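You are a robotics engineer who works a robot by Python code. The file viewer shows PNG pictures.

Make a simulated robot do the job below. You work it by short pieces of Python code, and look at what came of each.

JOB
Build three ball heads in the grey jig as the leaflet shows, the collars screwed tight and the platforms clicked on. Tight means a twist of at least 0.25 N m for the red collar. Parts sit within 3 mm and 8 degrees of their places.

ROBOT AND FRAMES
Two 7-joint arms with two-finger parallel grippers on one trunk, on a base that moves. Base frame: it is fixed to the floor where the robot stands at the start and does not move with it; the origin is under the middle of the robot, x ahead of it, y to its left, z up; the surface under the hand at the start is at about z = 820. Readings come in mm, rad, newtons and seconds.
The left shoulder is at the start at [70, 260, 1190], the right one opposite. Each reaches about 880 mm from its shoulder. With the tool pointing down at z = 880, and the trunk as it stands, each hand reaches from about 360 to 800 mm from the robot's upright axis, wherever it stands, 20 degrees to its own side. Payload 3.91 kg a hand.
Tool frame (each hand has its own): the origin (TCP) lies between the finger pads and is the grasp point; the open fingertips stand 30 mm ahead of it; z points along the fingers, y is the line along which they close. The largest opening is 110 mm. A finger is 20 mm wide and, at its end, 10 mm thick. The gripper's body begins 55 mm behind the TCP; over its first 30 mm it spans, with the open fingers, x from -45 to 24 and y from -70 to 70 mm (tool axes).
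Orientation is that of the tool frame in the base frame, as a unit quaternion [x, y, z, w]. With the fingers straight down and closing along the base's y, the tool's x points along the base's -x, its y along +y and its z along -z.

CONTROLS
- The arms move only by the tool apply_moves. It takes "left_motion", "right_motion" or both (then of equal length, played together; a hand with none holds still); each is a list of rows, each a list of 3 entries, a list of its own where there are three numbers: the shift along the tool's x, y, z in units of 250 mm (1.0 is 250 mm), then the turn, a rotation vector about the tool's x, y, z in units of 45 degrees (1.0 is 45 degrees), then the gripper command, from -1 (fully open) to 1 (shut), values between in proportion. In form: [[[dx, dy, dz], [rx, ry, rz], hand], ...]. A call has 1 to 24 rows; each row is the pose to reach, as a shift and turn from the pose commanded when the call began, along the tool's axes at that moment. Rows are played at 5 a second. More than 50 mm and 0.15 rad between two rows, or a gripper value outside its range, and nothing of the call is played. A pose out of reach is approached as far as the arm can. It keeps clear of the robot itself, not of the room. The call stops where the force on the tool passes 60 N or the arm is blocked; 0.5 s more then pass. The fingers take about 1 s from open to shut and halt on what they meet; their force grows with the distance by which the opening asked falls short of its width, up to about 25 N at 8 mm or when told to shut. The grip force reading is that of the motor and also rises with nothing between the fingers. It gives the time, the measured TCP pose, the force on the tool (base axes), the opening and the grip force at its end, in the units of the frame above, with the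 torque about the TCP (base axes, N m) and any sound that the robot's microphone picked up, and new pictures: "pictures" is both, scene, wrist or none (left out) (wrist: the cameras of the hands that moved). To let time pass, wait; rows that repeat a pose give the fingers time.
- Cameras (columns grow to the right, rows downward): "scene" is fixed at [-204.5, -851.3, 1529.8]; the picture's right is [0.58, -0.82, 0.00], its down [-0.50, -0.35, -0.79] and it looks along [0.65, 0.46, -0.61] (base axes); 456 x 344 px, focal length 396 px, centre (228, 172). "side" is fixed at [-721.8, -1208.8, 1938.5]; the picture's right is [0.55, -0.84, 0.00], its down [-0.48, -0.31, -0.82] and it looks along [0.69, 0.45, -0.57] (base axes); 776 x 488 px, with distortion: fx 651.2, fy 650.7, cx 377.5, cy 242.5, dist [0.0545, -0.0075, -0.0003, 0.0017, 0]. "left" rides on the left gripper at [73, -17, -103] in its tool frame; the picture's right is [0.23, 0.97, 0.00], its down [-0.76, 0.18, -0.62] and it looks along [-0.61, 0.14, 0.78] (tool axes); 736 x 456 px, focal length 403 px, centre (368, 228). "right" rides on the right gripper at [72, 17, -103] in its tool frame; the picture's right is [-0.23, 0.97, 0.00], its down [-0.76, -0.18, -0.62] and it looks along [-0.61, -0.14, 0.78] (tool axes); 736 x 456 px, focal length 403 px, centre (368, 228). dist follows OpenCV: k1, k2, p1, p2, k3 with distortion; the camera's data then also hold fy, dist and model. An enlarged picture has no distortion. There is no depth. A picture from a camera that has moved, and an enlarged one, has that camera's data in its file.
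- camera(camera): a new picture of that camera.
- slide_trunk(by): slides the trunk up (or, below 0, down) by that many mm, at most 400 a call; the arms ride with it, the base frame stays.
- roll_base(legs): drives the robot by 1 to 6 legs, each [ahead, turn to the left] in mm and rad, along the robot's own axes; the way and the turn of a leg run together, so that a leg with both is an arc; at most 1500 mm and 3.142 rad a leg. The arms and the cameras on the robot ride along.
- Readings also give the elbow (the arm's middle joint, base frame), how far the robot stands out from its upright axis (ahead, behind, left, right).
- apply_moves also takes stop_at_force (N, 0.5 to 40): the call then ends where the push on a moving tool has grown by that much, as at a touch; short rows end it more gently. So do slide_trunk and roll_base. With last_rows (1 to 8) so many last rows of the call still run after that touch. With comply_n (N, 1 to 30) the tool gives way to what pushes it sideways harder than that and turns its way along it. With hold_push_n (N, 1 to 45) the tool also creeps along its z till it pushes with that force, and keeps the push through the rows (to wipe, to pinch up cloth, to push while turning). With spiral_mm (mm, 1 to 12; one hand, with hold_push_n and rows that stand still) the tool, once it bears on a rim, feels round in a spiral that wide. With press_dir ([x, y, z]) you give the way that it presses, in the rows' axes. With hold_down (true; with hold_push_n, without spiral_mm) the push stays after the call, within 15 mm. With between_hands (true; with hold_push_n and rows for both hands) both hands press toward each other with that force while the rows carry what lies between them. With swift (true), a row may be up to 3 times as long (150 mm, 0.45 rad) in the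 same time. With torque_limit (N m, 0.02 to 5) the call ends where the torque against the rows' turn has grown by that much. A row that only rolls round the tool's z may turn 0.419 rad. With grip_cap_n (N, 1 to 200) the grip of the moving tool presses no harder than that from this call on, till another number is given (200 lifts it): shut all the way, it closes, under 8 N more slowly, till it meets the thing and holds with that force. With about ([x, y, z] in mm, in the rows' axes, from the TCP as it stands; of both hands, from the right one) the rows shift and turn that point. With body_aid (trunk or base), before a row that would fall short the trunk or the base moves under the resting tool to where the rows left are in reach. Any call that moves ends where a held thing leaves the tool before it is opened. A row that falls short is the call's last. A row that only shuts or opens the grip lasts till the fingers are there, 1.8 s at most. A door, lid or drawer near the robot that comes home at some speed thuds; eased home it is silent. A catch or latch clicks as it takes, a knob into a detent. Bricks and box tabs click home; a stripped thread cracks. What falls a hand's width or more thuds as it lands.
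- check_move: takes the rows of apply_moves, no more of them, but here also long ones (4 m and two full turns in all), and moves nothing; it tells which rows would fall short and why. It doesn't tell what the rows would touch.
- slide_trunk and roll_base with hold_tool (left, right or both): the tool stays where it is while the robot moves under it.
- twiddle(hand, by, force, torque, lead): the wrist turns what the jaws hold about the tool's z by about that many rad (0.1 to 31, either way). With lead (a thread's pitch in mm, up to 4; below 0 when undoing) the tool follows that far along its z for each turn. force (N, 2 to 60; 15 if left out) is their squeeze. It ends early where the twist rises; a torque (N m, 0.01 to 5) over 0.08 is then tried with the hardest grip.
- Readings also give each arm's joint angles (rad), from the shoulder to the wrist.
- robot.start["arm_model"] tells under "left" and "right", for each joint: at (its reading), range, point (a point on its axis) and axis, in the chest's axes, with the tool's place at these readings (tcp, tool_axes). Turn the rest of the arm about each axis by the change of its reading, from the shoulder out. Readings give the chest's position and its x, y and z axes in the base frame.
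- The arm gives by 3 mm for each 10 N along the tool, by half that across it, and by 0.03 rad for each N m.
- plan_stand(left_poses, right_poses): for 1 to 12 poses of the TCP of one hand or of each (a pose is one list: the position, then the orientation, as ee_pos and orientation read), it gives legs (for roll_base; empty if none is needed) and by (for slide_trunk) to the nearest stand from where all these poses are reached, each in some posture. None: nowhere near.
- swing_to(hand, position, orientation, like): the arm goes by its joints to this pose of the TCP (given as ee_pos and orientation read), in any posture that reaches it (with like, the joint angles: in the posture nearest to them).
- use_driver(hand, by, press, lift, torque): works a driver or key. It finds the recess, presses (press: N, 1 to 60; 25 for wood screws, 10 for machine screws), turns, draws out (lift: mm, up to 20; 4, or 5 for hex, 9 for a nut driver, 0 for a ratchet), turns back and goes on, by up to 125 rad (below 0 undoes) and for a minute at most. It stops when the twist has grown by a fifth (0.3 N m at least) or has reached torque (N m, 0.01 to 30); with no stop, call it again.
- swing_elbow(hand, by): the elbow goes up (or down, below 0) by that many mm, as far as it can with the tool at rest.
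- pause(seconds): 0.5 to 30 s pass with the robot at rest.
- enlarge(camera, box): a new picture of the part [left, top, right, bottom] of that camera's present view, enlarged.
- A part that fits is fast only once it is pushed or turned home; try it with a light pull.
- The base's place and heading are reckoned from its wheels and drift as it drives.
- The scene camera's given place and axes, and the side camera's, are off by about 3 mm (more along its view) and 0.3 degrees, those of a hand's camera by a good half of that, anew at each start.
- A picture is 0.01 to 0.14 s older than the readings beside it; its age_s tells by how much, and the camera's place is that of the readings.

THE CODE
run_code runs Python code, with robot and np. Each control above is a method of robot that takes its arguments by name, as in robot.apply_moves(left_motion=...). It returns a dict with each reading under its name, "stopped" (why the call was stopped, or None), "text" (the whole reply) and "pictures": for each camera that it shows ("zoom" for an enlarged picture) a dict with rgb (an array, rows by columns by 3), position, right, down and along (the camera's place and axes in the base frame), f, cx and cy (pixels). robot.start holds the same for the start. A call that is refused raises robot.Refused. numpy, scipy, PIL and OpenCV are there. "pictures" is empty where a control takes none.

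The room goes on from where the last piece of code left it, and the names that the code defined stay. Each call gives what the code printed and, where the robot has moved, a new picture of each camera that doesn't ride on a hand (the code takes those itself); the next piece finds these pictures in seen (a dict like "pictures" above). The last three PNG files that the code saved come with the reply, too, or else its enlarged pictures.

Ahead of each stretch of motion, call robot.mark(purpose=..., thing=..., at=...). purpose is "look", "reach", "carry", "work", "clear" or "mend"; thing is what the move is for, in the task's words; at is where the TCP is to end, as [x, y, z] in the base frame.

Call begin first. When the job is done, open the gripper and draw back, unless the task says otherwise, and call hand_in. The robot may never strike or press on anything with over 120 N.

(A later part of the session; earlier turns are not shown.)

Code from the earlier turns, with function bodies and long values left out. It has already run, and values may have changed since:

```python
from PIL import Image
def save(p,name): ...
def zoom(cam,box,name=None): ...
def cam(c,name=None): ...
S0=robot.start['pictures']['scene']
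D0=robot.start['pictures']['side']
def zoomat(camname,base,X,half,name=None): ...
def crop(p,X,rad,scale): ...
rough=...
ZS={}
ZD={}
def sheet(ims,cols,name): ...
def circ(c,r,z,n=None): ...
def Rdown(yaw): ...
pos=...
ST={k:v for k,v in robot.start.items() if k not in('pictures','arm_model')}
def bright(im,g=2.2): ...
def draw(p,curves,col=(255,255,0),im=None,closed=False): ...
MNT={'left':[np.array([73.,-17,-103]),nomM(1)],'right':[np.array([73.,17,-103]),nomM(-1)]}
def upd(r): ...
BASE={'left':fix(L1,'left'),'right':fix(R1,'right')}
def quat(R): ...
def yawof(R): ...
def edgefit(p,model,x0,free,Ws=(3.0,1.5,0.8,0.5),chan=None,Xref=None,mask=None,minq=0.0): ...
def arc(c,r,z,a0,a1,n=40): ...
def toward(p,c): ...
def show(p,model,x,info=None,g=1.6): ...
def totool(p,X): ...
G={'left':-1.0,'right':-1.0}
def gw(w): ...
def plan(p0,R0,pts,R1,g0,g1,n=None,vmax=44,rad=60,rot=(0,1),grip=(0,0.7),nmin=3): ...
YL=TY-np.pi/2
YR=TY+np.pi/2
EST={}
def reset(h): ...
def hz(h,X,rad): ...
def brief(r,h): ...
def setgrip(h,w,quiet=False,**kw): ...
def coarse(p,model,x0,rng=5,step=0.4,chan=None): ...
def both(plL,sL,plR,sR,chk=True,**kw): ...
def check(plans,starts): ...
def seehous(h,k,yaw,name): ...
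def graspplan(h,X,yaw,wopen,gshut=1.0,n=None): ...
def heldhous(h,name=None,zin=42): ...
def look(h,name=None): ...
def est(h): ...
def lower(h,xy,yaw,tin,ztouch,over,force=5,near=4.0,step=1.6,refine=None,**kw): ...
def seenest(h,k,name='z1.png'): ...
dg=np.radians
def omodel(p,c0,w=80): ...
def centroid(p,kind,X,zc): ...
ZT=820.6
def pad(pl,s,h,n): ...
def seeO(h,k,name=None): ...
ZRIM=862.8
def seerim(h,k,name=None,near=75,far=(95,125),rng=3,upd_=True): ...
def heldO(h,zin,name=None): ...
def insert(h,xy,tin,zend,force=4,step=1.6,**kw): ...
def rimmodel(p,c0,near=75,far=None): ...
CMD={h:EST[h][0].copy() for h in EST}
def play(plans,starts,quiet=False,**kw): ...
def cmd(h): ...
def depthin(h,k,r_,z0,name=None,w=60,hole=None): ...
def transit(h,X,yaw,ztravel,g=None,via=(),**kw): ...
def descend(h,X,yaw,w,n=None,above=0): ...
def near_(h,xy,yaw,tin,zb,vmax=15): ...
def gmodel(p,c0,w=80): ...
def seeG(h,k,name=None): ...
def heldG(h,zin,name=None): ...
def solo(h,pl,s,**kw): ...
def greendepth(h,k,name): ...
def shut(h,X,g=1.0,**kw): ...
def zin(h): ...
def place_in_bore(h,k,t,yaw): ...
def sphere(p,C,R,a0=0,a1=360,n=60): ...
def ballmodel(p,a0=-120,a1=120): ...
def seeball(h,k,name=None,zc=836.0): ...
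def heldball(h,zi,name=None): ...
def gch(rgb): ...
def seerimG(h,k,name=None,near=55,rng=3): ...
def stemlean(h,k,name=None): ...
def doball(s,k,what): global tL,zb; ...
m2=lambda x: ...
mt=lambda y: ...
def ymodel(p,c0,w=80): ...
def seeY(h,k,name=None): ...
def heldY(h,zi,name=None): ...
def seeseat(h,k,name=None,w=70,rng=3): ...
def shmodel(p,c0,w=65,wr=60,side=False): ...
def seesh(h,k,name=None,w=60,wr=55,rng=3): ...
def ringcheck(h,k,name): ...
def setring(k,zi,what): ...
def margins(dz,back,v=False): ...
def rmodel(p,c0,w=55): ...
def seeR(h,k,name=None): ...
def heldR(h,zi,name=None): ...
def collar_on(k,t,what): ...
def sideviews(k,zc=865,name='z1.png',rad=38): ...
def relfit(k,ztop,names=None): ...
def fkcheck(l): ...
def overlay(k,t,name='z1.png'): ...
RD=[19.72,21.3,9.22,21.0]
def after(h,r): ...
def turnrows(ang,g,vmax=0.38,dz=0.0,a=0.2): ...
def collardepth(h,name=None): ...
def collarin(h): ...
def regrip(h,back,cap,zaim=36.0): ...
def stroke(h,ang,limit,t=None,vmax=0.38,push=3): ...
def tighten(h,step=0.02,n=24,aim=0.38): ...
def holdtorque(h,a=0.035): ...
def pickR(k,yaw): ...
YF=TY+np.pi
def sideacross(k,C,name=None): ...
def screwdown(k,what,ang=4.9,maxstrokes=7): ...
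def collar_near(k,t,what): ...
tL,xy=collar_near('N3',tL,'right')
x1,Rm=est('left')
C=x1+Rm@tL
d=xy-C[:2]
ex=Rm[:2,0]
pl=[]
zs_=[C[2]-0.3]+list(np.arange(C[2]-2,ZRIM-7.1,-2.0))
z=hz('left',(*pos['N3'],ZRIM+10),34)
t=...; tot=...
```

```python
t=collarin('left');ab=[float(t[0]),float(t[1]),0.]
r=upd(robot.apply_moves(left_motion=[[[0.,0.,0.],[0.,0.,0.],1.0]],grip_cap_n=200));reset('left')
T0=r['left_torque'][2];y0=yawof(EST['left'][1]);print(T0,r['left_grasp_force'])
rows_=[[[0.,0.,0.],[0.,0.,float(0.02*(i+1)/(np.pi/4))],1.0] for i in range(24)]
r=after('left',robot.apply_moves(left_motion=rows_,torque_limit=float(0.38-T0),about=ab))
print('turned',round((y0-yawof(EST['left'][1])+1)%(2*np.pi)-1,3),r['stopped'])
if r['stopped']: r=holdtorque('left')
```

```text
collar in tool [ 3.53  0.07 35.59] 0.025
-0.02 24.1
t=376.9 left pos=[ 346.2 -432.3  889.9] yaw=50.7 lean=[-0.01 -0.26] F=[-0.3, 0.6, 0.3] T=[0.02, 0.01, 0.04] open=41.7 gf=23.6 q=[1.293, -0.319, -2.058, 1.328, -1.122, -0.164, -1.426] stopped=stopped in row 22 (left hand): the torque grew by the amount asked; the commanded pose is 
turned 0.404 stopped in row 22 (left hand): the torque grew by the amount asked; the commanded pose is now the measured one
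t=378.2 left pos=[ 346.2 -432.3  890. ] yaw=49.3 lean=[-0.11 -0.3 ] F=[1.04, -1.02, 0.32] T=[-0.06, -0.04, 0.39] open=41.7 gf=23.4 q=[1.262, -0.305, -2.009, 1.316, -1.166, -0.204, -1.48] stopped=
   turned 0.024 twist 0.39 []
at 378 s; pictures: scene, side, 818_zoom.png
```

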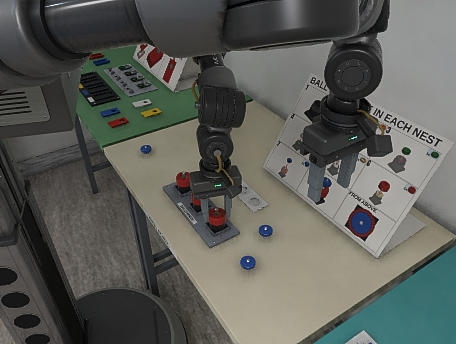

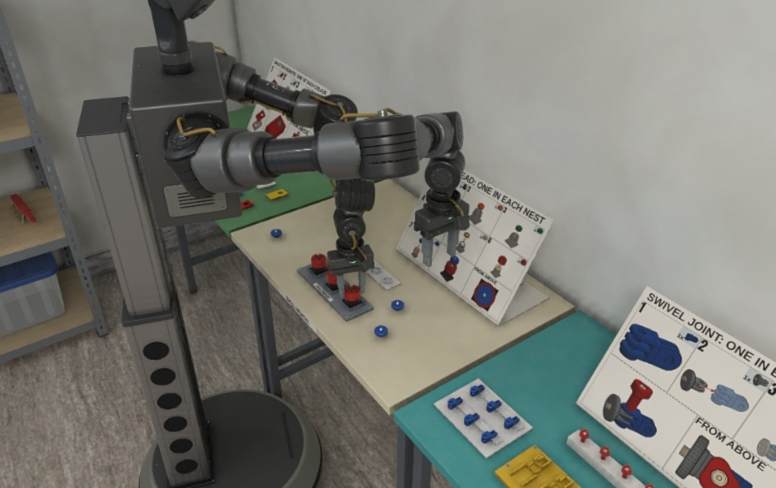

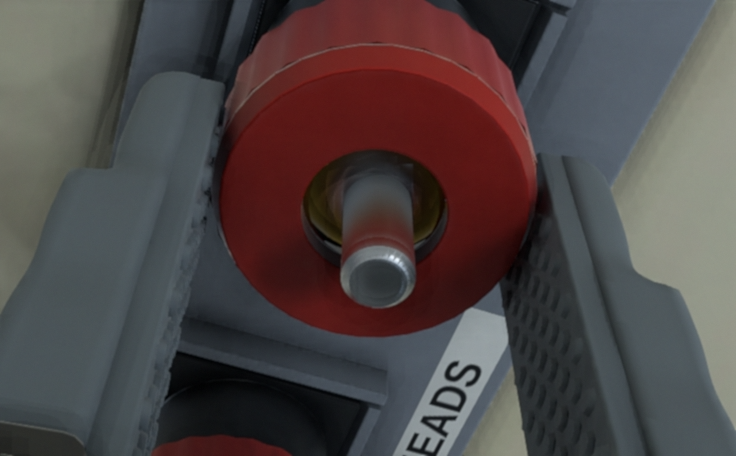

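```python
robot.mark(purpose='clear',thing='red collar on the right housing',at=[float(v) for v in EST['left'][0]])
setgrip('left',60,quiet=True)
ims=[]
for k_ in('P1','P2','P3'):
  for z in(ZD[k_],ZS[k_]):
    c=centroid(z,'P',rough[k_],833)[:2];a=toward(z,c)
    def m(x): # x,y,ztop,r,thick
        o=[(arc(x[:2],x[3],x[2],a+dg(100),a+dg(260),40),0),(arc(x[:2],x[3],x[2],a-dg(50),a+dg(50),30),0),(arc(x[:2],x[3],x[2]-x[4],a-dg(75),a-dg(35),20),0),(arc(x[:2],x[3],x[2]-x[4],a+dg(35),a+dg(75),20),0)]
        return o
    x=coarse(z,m,[*c,837,17,7],rng=4,step=0.4);x,info=edgefit(z,m,x,[0,1,3,4],Ws=(1.5,1,.8));print(k_,x,round(info['rms'],2))
    if k_!='P2':
        cz_=crop(z,(*x[:2],832),26,9);ims.append(draw(cz_,[circ(x,8,ZT),circ(x,3,843)],col=(0,255,255),im=show(cz_,m,x,None,1.5)))
sheet(ims,2,'z1.png')
zoom('side',[405,232,470,290],'z2.png')
```

```text
P1 [485.16 -54.42 837.    16.96   6.81] 0.1
P1 [482.14 -54.36 837.    16.94   6.87] 0.09
P2 [ 398.88 -540.08  837.     16.91    6.87] 0.08
P2 [ 396.12 -538.61  837.     16.85    6.84] 0.08
P3 [ 292.06 -557.98  837.     16.89    6.99] 0.07
P3 [ 289.79 -556.68  837.     16.81    6.96] 0.09
at 379 s; pictures: scene, side, z1.png, z2.png
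```

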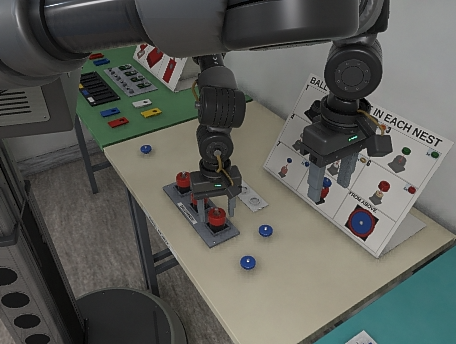

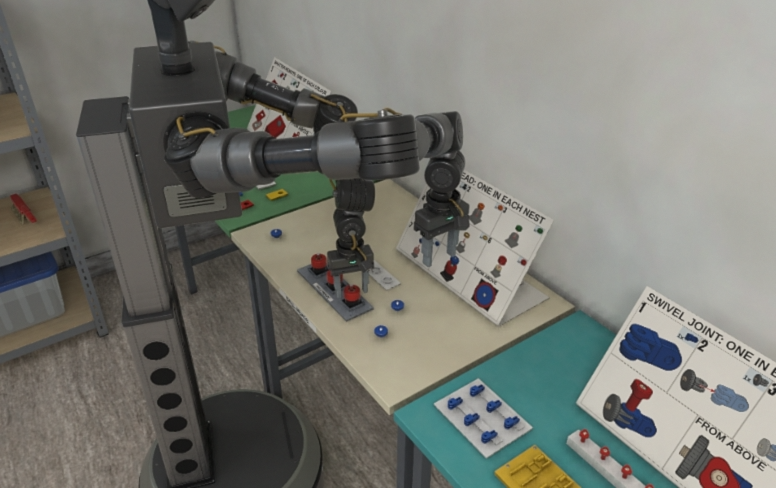

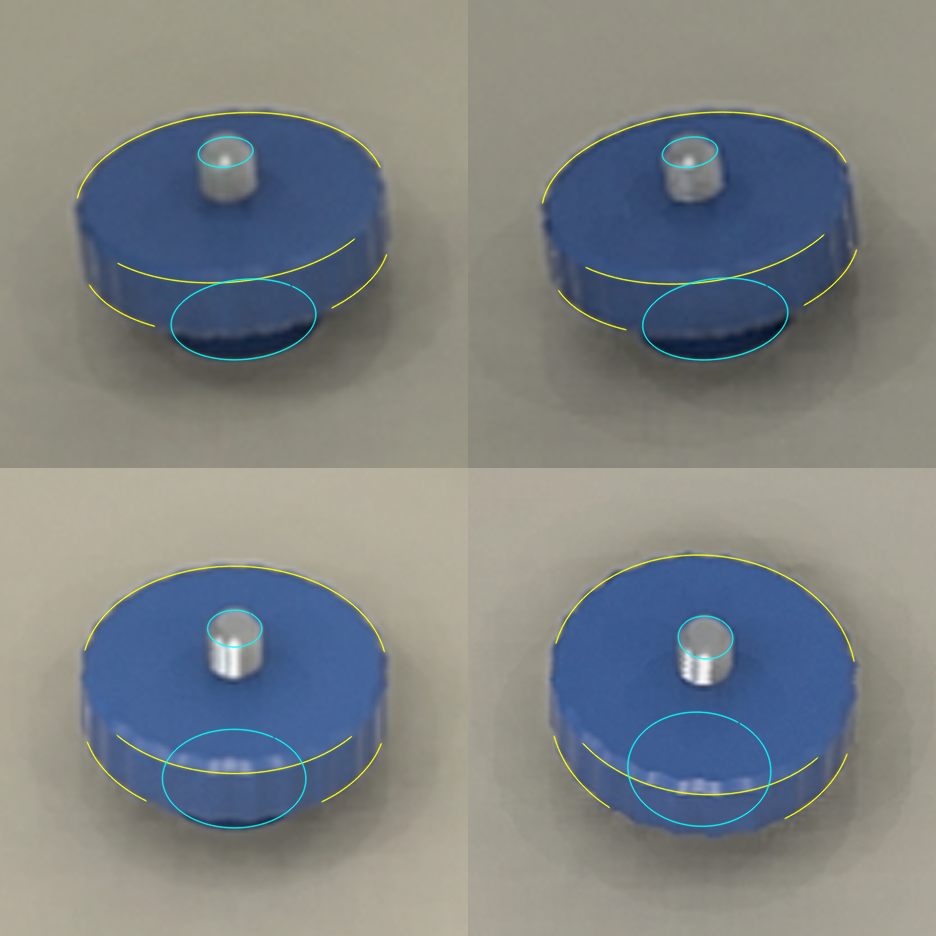

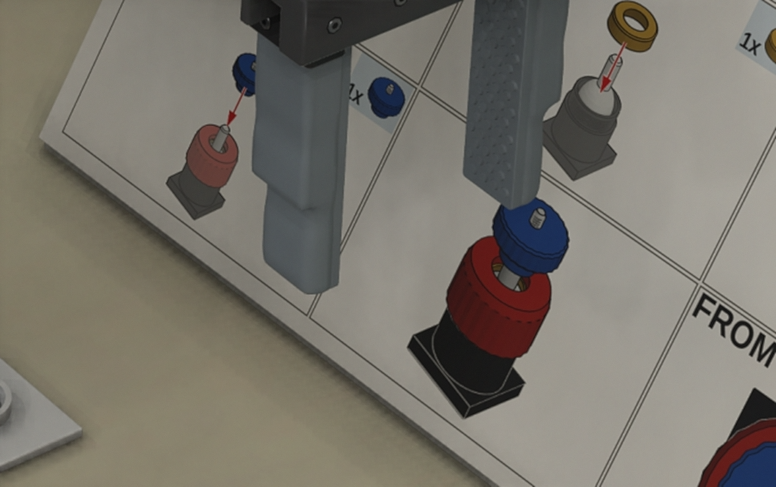

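```python
import inspect
print(pos)
print(est('left'),est('right'))
print(G)
```

```text
{'B1': (732, -205), 'B2': (805, -344), 'B3': (467, -645.5), 'O1': (np.float64(863.691804994896), np.float64(-288.5070144145473)), 'O2': (np.float64(362.2176097309023), np.float64(-601.2140192123416)), 'O3': (np.float64(265.49718012011743), np.float64(-693.8618446584144)), 'G1': (np.float64(778.895829202847), np.float64(-135.64072212092762)), 'G2': (np.float64(906.911370172896), np.float64(-177.58883317212442)), 'G3': (np.float64(419.58447396781804), np.float64(-710.4998921660423)), 'Y1': (np.float64(425.7269904348482), np.float64(-146.302369361324)), 'Y2': (np.float64(630.1883595366367), np.float64(-339.12256217040505)), 'Y3': (np.float64(342.2845451250253), np.float64(-716.8627993950802)), 'R1': (np.float64(667.115624041039), np.float64(-76.51911409892246)), 'R2': (np.float64(642.8820917985278), np.float64(-196.24282897101546)), 'R3': (np.float64(575.7301813146404), np.float64(-278.66584522998716)), 'P1': (485, -52), 'P2': (400, -535), 'P3': (295, -553), 'S1': (np.float64(463.19371001950645), np.float64(-322.5009454797142)), 'S2': (500.0, -407.3), 'S3': (479.6, -458.2), 'N1': (407.5, -278.5), 'N2': (375.2, -357.2), 'N3': (344.0, -434.5)}
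(array([ 346.4, -432. ,  889.6]), array([[-0.66, -0.75, -0.  ],
       [-0.75,  0.66, -0.  ],
       [ 0.  , -0.  , -1.  ]])) (array([ 299.7, -700.8, 1135.5]), array([[-0.38, -0.92, -0.  ],
       [-0.92,  0.38, -0.  ],
       [ 0.  ,  0.  , -1.  ]]))
{'left': -0.09090909090909083, 'right': np.float64(-0.018181818181818077)}
at 379 s; pictures: none, as the robot has not moved
```

```python
pos['P1']=(485.2,-54.4);pos['P2']=(398.9,-540.1);pos['P3']=(292.1,-558.0)
d=cam('side','z1.png')
ims=[]
for k in('P1','P2','P3'):
    for c_,b_,hf in(('side',D0,40),('scene',S0,28)):
        zs=zoomat(c_,b_,(*pos[k],832),hf);ims.append(bright(crop(zs,(*pos[k],832),42,5)['rgb'],1.5))
sheet([ims[i] for i in (0,2,4,1,3,5)],3,'z2.png')
print(CMD,EST['left'][0])
```

```text
{'left': array([ 346.22, -432.27,  889.96]), 'right': array([ 300.05, -701.42, 1134.45])} [ 346.4 -432.   889.6]
at 379 s; pictures: z1.png, z2.png
```

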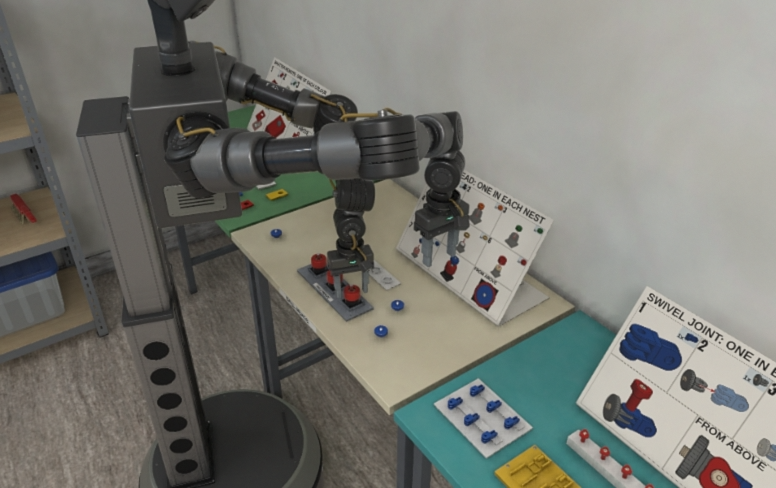

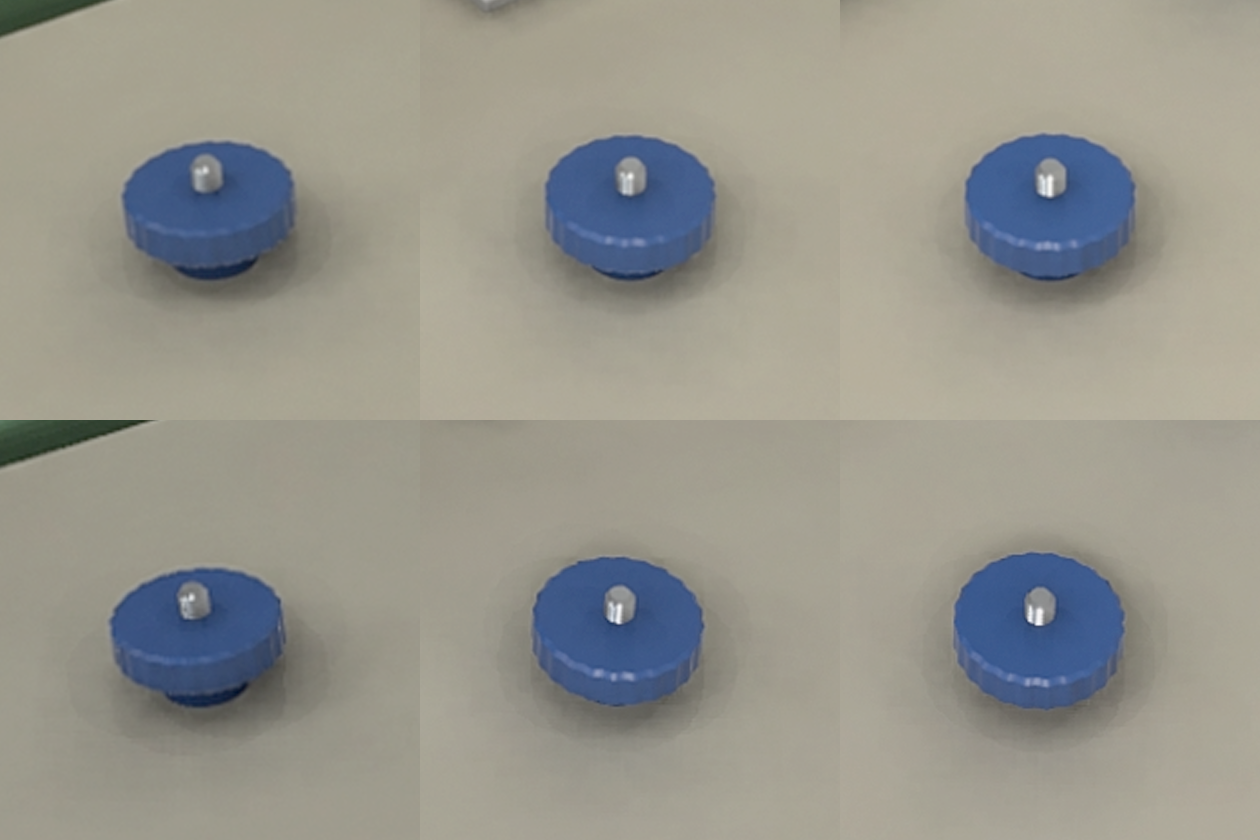

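```python
h='left'
x0,R0=cmd(h)
X=np.r_[np.array(pos['P1'])+[-1,-1],905.]
pl=plan(x0,R0,[np.r_[x0[:2],968],np.r_[X[:2],935],X],Rdown(YF),G[h],gw(56),vmax=40,rad=35,rot=(0.15,0.95),grip=(0.3,0.8))
for w in pl: print(np.round(w[0],1),round(np.degrees(yawof(w[1])),1))
ok=check({h:pl},{h:(x0,R0)})
print(YF,YL,YR)
```

```text
[ 346.2 -432.3  892.6] 48.8
[ 346.2 -432.3  900.4] 48.8
[ 346.2 -432.3  913.5] 48.8
[ 346.2 -432.3  931.8] 49.6
[ 348.7 -425.5  953.5] 52.9
[ 357.7 -400.9  963.8] 58.6
[ 368.9 -370.3  962.6] 66.3
[ 380.2 -339.4  959.9] 74.4
[ 391.5 -308.6  957.2] 82.5
[ 402.8 -277.8  954.5] 90.6
[ 414.1 -247.   951.8] 98.7
[ 425.3 -216.1  949.1] 106.8
[ 436.6 -185.3  946.4] 114.9
[ 447.9 -154.5  943.7] 123.0
[ 459.1 -123.9  941. ] 131.1
[469.  -97.  938.6] 139.2
[477.  -75.1 935.6] 147.1
[482.5 -60.1 927.3] 153.0
[484.2 -55.5 915.5] 156.5
[484.2 -55.4 907.6] 157.5
[484.2 -55.4 905. ] 157.5
check: 21 rows; every row is in reach ; min hand gap 273
2.749766236517066 -1.9626227438676236 1.1789699097221695
at 379 s; pictures: scene, side
```

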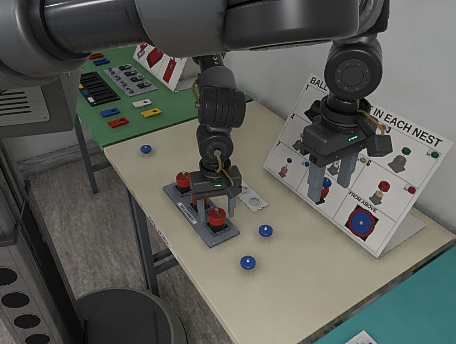

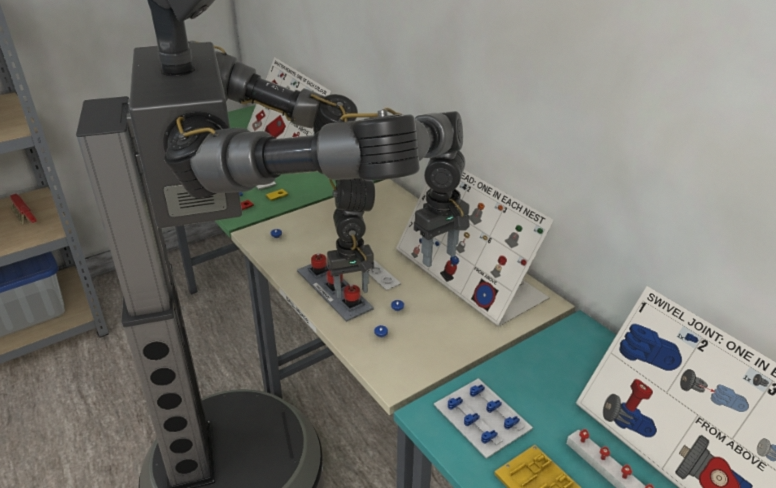

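```python
robot.mark(purpose='reach',thing='blue platform',at=[484.2,-55.4,857.5])
r=play({h:pl},{h:(x0,R0)});assert not r['stopped']
p=look(h,'z1.png')
z=hz(h,(*pos['P1'],834),26)
def pmodel(z,X):
    a=toward(z,X)
    # x = cx,cy,ztop,r,thick
    return lambda x:[(arc(x[:2],x[3],x[2],a+dg(95),a+dg(265),80),0),(arc(x[:2],x[3],x[2]-x[4],a-dg(80),a+dg(80),80),0),(arc(x[:2],x[3],x[2],a-dg(70),a+dg(70),60),0)]
m=pmodel(z,pos['P1']);m2=lambda x:m(x)[:2]
x=coarse(z,m2,[*pos['P1'],837,16.9,7.0],rng=5,step=0.4)
x,info=edgefit(z,m,x,[0,1,3,4],Ws=(1.0,.7,.5));print(x,info['rms'],info['n'],info['N'])
Image.fromarray(show(z,m,x,info,1.3)).save('z2.png');print(totool(z,x[:3]))
```

```text
t=383.8 left pos=[483.3 -54.7 905.1] yaw=157.5 lean=[ 0. -0.] F=[0.5, 0.3, -0.1] T=[-0.01, 0.0, 0.01] open=56.7 gf=0.0 q=[1.206, 0.705, -2.211, 2.384, -1.094, -0.815, 0.328] stopped=
     resid left [-0.9  0.7  0.1] vs cmd [-0.9  0.7  0.1]
[485.73 -52.99 837.    16.86   7.05] 0.1285036311665202 220 220
[ 1.59 -2.51 68.1 ]
at 384 s; pictures: scene, side, z1.png, z2.png
```

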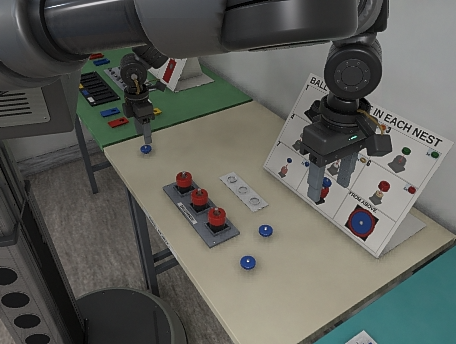

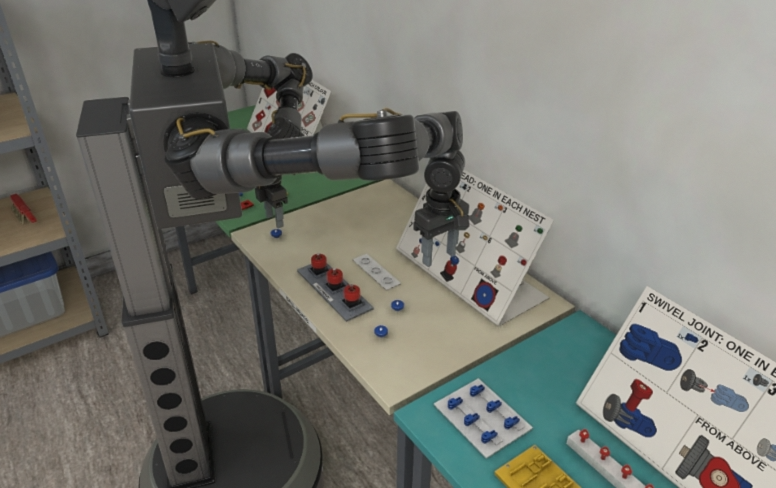

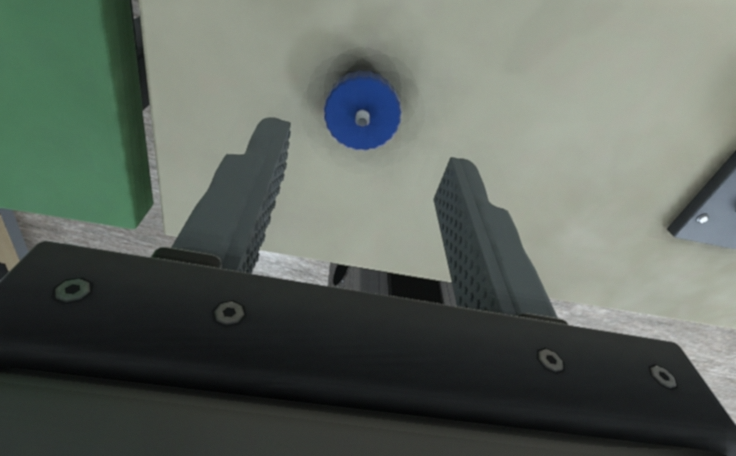

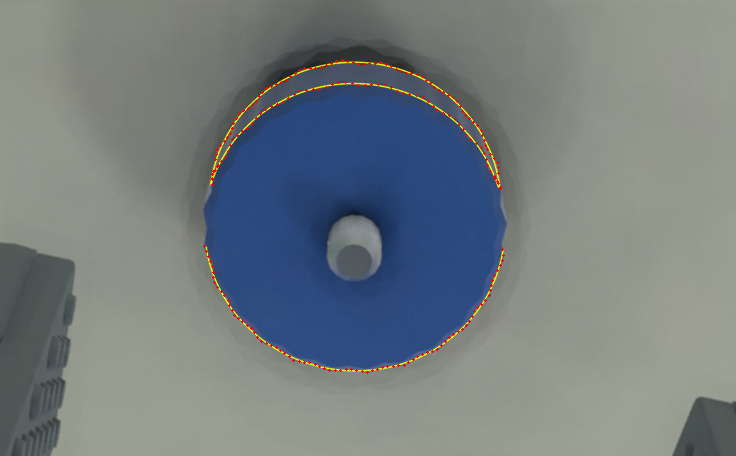

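```python
def seeP(h,X,name=None,free=(0,1,3,4),rng=4):
    p=look(h);z=hz(h,np.array(X,float)-[0,0,2],26);m=pmodel(z,X);m2=lambda x:m(x)[:2]
    x=coarse(z,m2,[*X,16.86,7.05],rng=rng,step=0.3);x,info=edgefit(z,m,x,list(free),Ws=(1.0,.7,.5))
    print('   platform',x,'rms',round(info['rms'],3),info['n'],'in tool',totool(z,x[:3]))
    if name: Image.fromarray(show(z,m,x,info,1.3)).save(name)
    return x,z
pos['P1']=tuple(x[:2])
pl,s=descend(h,(*pos['P1'],857.5),YF,46,above=4)
r=play({h:pl},{h:s});assert not r['stopped']
x,z=seeP(h,(*pos['P1'],837),'z1.png')
```

```text
t=385.3 left pos=[484.7 -54.1 860.7] yaw=157.5 lean=[ 0. -0.] F=[-0.4, 0.1, -0.2] T=[0.02, -0.02, -0.01] open=45.3 gf=0.0 q=[1.082, 0.747, -2.166, 2.238, -0.962, -0.834, 0.093] stopped=
     resid left [-1.03 -1.11 -0.8 ] vs cmd [-1.03 -1.11 -0.8 ]
   platform [486.95 -53.84 837.    16.62   6.84] rms 0.13 220 in tool [ 1.98 -1.1  23.7 ]
at 385 s; pictures: scene, side, z1.png
```

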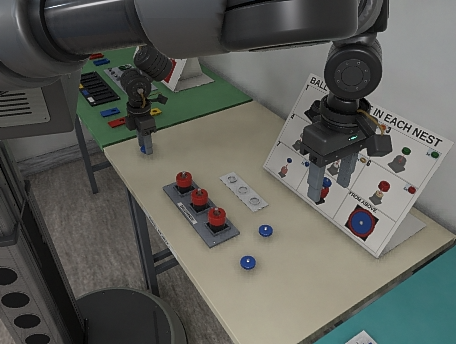

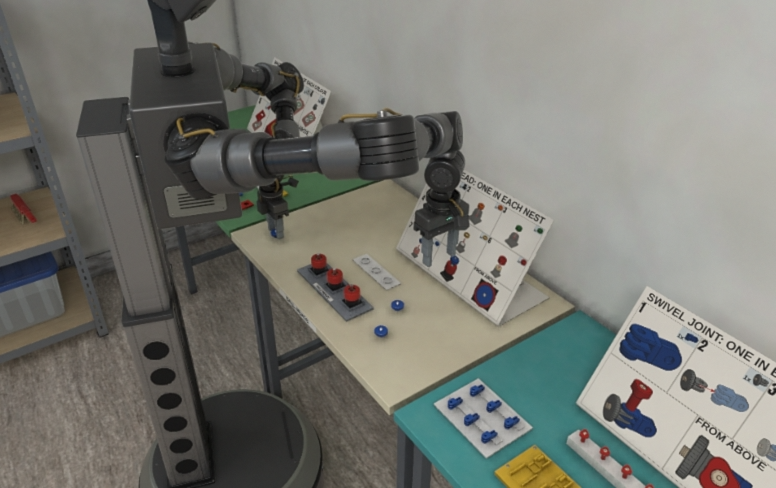

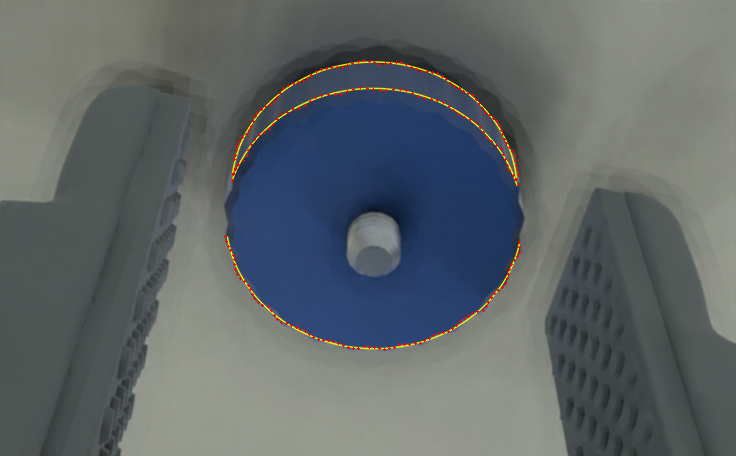

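```python
def fing(h,w=None):
    x,R=est(h);w=ST[h+'_opening'] if w is None else w;cs=[]
    for sg in(1,-1):
        for yy in(w/2,w/2+10):
            cs.append(np.array([x+R@[a,sg*yy,b] for a,b in((-10,0),(-10,30),(10,30),(10,0))]))
    return cs
ims=[]
for c_,b_,hf in(('side',D0,40),('scene',S0,28)):
    zs=crop(zoomat(c_,b_,(*pos['P1'],840),hf),(*pos['P1'],840),44,8);ims.append(bright(zs['rgb'],1.5))
Image.fromarray(np.hstack(ims)).save('z2.png')
m=pmodel(z,x[:2]);x2,info=edgefit(z,m,[*x[:3],16.86,7.05],[0,1,2],Ws=(1.0,.7,.5));print(x2,info['rms'],totool(z,x2[:3]))
print(MNT)
```

```text
[485.87 -53.66 835.11  16.86   7.05] 0.1366544210516457 [ 0.92 -0.85 25.59]
{'left': [array([  72.1,  -16.3, -100.8]), array([[ 0.22, -0.76, -0.61],
       [ 0.97,  0.18,  0.14],
       [ 0.  , -0.62,  0.78]])], 'right': [array([  73. ,   16.1, -101.9]), array([[-0.22, -0.76, -0.61],
       [ 0.97, -0.18, -0.14],
       [ 0.  , -0.62,  0.78]])]}
at 385 s; pictures: z2.png
```

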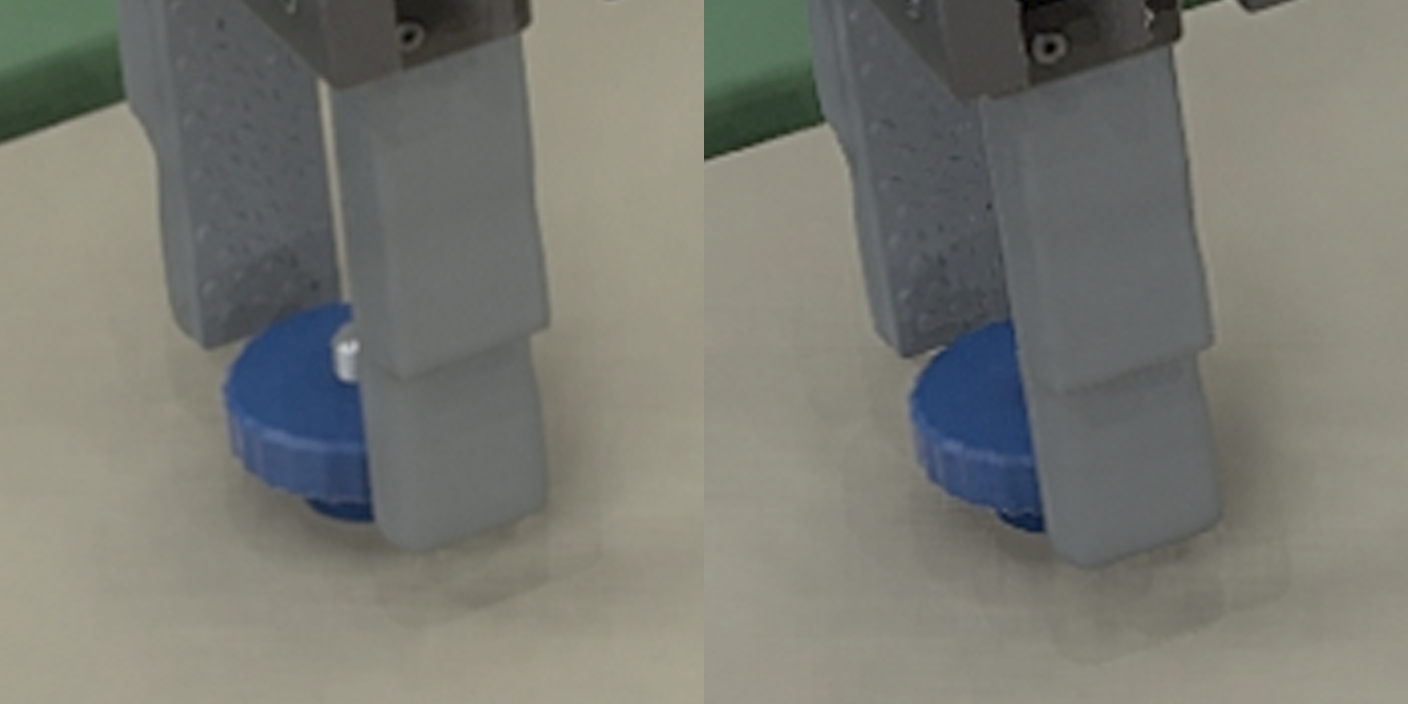

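```python
x0,R0=est(h)
X=x0+R0@[1.6,-0.7,0];X[2]=857.3
r=shut(h,X)
xg,z=seeP(h,(*(est(h)[0][:2]),837),'z1.png')
m=pmodel(z,xg[:2]);x2,info=edgefit(z,m,[*xg[:3],16.86,7.05],[0,1,2],Ws=(1.0,.7,.5));print(x2,info['rms'],totool(z,x2[:3]))
```

```text
last correction [ 1.46 -0.28 -3.62]
t=386.4 left pos=[485.6 -55.1 858.2] yaw=157.5 lean=[ 0. -0.] F=[0.7, 0.6, 0.5] T=[0.02, -0.05, 0.02] open=32.5 gf=25.4 q=[1.075, 0.752, -2.161, 2.224, -0.948, -0.831, 0.068] stopped=
     resid left [-0.85 -1.03  0.9 ] vs cmd [-1.28 -1.5   0.56]
   platform [485.6  -54.8  837.    16.77   6.9 ] rms 0.127 215 in tool [-0.11 -0.28 21.2 ]
[485.14 -54.69 836.22  16.86   7.05] 0.12609680794537587 [-0.58 -0.2  21.98]
at 386 s; pictures: scene, side, z1.png
```

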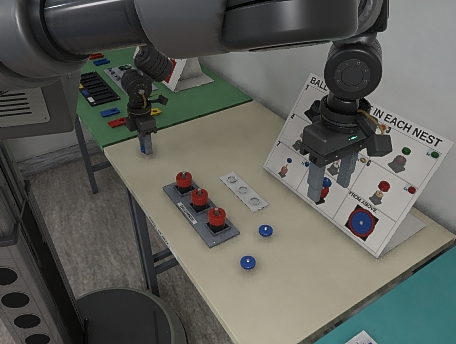

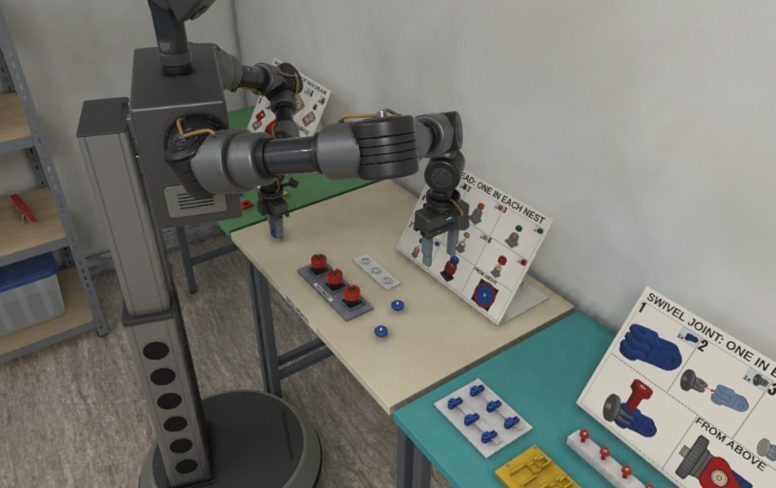

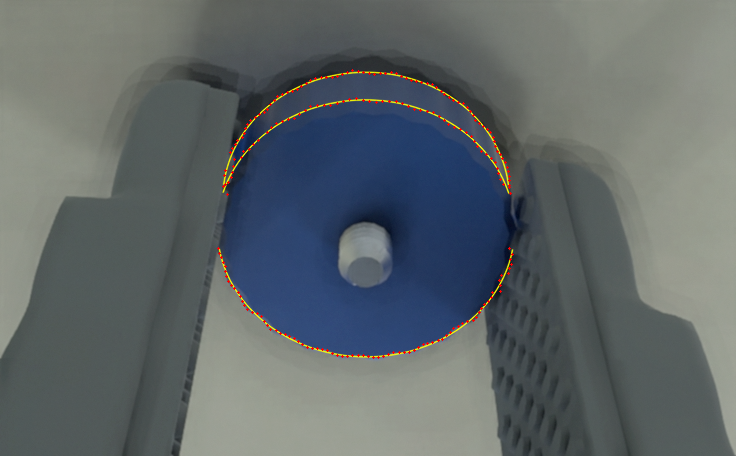

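```python
zg=z
x0,R0=cmd(h)
X=np.r_[pos['N1'],966.]
pl=plan(x0,R0,[np.r_[x0[:2],930],np.r_[X[:2]+0.25*(x0[:2]-X[:2]),972],X],Rdown(YF),G[h],G[h],vmax=32,rad=45)
robot.mark(purpose='carry',thing='blue platform',at=[407.5,-278.5,920])
r=solo(h,pl,(x0,R0))
p=look(h,'z1.png')
z=hz(h,(*pos['N1'],885),40);save(z,'z2.png')
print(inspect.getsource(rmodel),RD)
```

```text
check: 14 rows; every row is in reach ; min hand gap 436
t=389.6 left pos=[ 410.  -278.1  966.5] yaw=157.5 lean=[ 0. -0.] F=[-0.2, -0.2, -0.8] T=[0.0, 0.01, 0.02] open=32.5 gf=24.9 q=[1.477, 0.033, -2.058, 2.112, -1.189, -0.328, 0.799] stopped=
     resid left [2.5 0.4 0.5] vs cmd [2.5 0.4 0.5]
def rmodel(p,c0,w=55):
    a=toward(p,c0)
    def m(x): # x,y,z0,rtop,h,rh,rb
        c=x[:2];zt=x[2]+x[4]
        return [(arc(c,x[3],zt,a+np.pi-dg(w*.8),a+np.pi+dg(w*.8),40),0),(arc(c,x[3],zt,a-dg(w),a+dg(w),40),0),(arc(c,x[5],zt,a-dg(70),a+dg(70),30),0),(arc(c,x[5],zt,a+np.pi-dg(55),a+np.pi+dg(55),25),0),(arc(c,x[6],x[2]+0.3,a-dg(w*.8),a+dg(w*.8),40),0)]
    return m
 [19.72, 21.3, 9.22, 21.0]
at 390 s; pictures: scene, side, z1.png, z2.png
```

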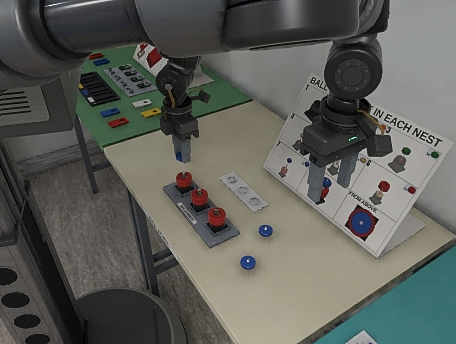

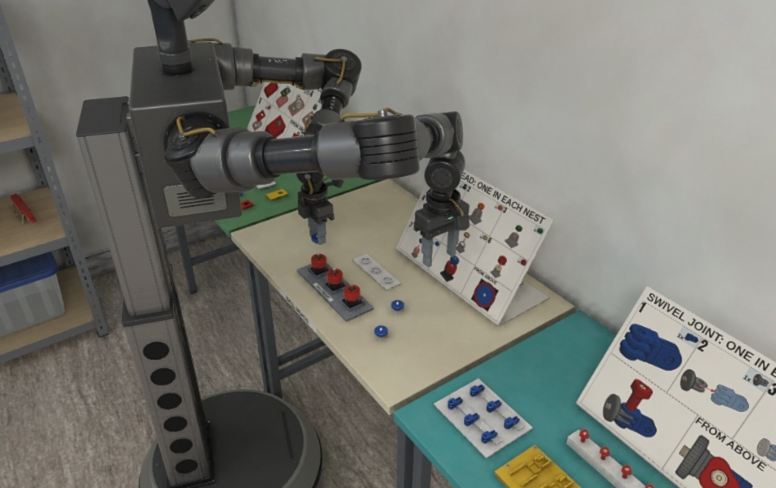

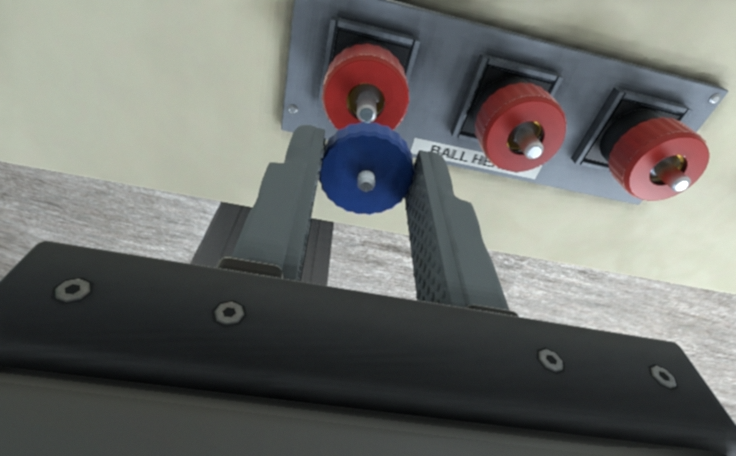

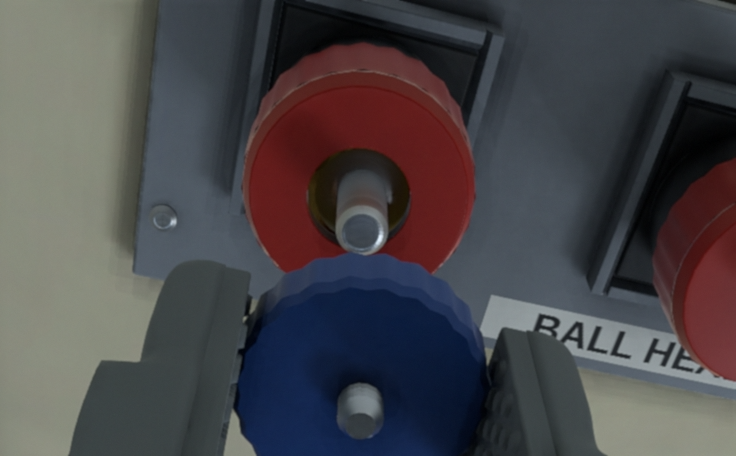

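```python
def platin(h,t0=(0,0,21.5),name=None):
    p=BASE[h];X=p['tcp']+p['R']@np.array(t0,float);z=hz(h,X-[0,0,2],26);a=toward(z,X)
    m=lambda x:[(arc(x[:2],x[3],x[2],a+dg(115),a+dg(245),70),0),(arc(x[:2],x[3],x[2]-x[4],a-dg(60),a+dg(60),60),0),(arc(x[:2],x[3],x[2],a-dg(60),a+dg(60),60),0)]
    x=coarse(z,lambda x:m(x)[:2],[*X,16.8,7.0],rng=2,step=0.25);x,info=edgefit(z,m,x,[0,1,3,4],Ws=(.8,.6,.5))
    x2,i2=edgefit(z,m,[*x[:3],16.8,7.0],[0,1,2],Ws=(.8,.6,.5))
    print('   platform in tool (z fixed)',totool(z,x[:3]),x[3:],round(info['rms'],3),'(r fixed)',totool(z,x2[:3]))
    if name: Image.fromarray(show(z,m,x,info,1.5)).save(name)
    return totool(z,x[:3])
def seestem(h,k,name=None,far=False):
    z=hz(h,(*pos[k],880),30);a=toward(z,pos[k]);c=np.array(pos[k])
    mc=lambda x:[(arc(x[:2],19.72,x[2],a-dg(115),a+dg(115),90),0),(arc(x[:2],9.22,x[2],a-dg(115),a-dg(35),25),0),(arc(x[:2],9.22,x[2],a+dg(35),a+dg(115),25),0)]
    xc=coarse(z,mc,[*c,876.9],rng=4,step=0.25);xc,ic=edgefit(z,mc,xc,[0,1],Ws=(.6,.4));xz,iz=edgefit(z,mc,xc,[0,1,2],Ws=(.6,.4))
    ms=lambda x:[(circ(x[:2],3.25,x[2],40),0),(arc(x[:2],4.0,x[2]-0.75,a+dg(90),a+dg(270),24),0)]
    xs=coarse(z,ms,[*xc[:2],890.2],rng=2.5,step=0.15);xs,i_=edgefit(z,ms,xs,[0,1],Ws=(.4,.3))
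    print('   collar',xc,round(ic['rms'],3),'free z',xz,'stem',xs,round(i_['rms'],3),'stem-collar',xs[:2]-xc[:2],'stem in tool',totool(z,xs))
    if name:
        zc=crop(z,(*c,882),26,14);Image.fromarray(draw(zc,[q for q,_ in mc(xc)]+[q for q,_ in ms(xs)],im=bright(zc['rgb'],1.3))).save(name)
    return xc,xs
t=platin(h,name='z1.png');xc,xs=seestem(h,'N1','z2.png')
```

```text
platform in tool (z fixed) [-0.39 -0.24 21.5 ] [16.83  6.98] 0.121 (r fixed) [-0.26 -0.27 21.27]
   collar [ 409.85 -277.13  876.9 ] 0.047 free z [ 410.13 -277.21  877.94] stem [ 408.83 -277.26  890.2 ] 0.131 stem-collar [-1.03 -0.13] stem in tool [-1.4  -0.33 76.3 ]
at 390 s; pictures: z1.png, z2.png
```

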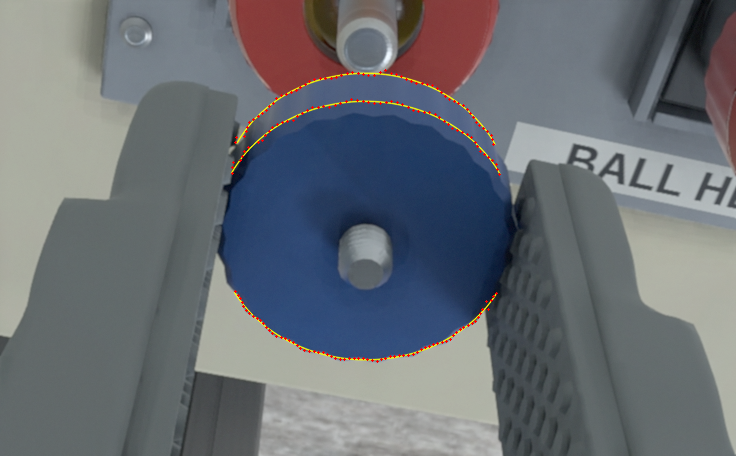

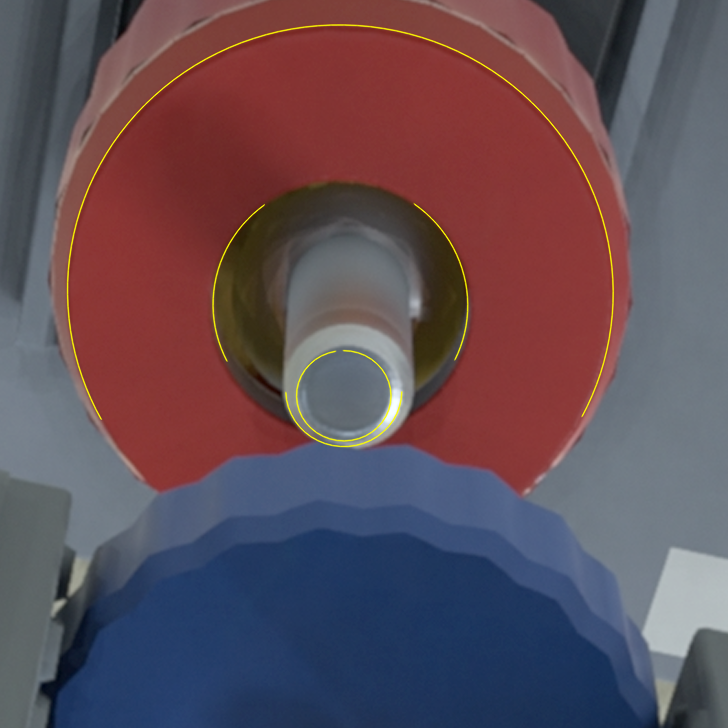

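```python
STEM={'N1':np.array([409.1,-277.4])};SC={'N1':STEM['N1']-xc[:2]};pos['N1']=tuple(xc[:2])
tin=np.array([-0.35,-0.25,37.9])
r=near_(h,STEM['N1'],YF,tin,890.2+4.5,vmax=12);brief(r,h)
x1,R1=est(h);print('hub bottom',x1+R1@tin,'stem',STEM['N1'])
p=look(h);z=hz(h,(*pos['N1'],885),36);save(z,'z1.png')
sideviews('N1',890,'z2.png',rad=40)
```

```text
resid left [ 1.07 -0.94 -1.3 ] vs cmd [ 1.07 -0.94 -1.3 ]
t=390.7 left pos=[ 410.4 -278.7  931.3] yaw=157.5 lean=[ 0. -0.] F=[0.5, 0.0, -0.2] T=[-0.02, 0.05, -0.03] open=32.5 gf=24.9 q=[1.4, 0.04, -2.096, 2.028, -1.155, -0.384, 0.712] stopped=
hub bottom [ 410.17 -278.34  893.4 ] stem [ 409.1 -277.4]
at 391 s; pictures: scene, side, z1.png, z2.png
```

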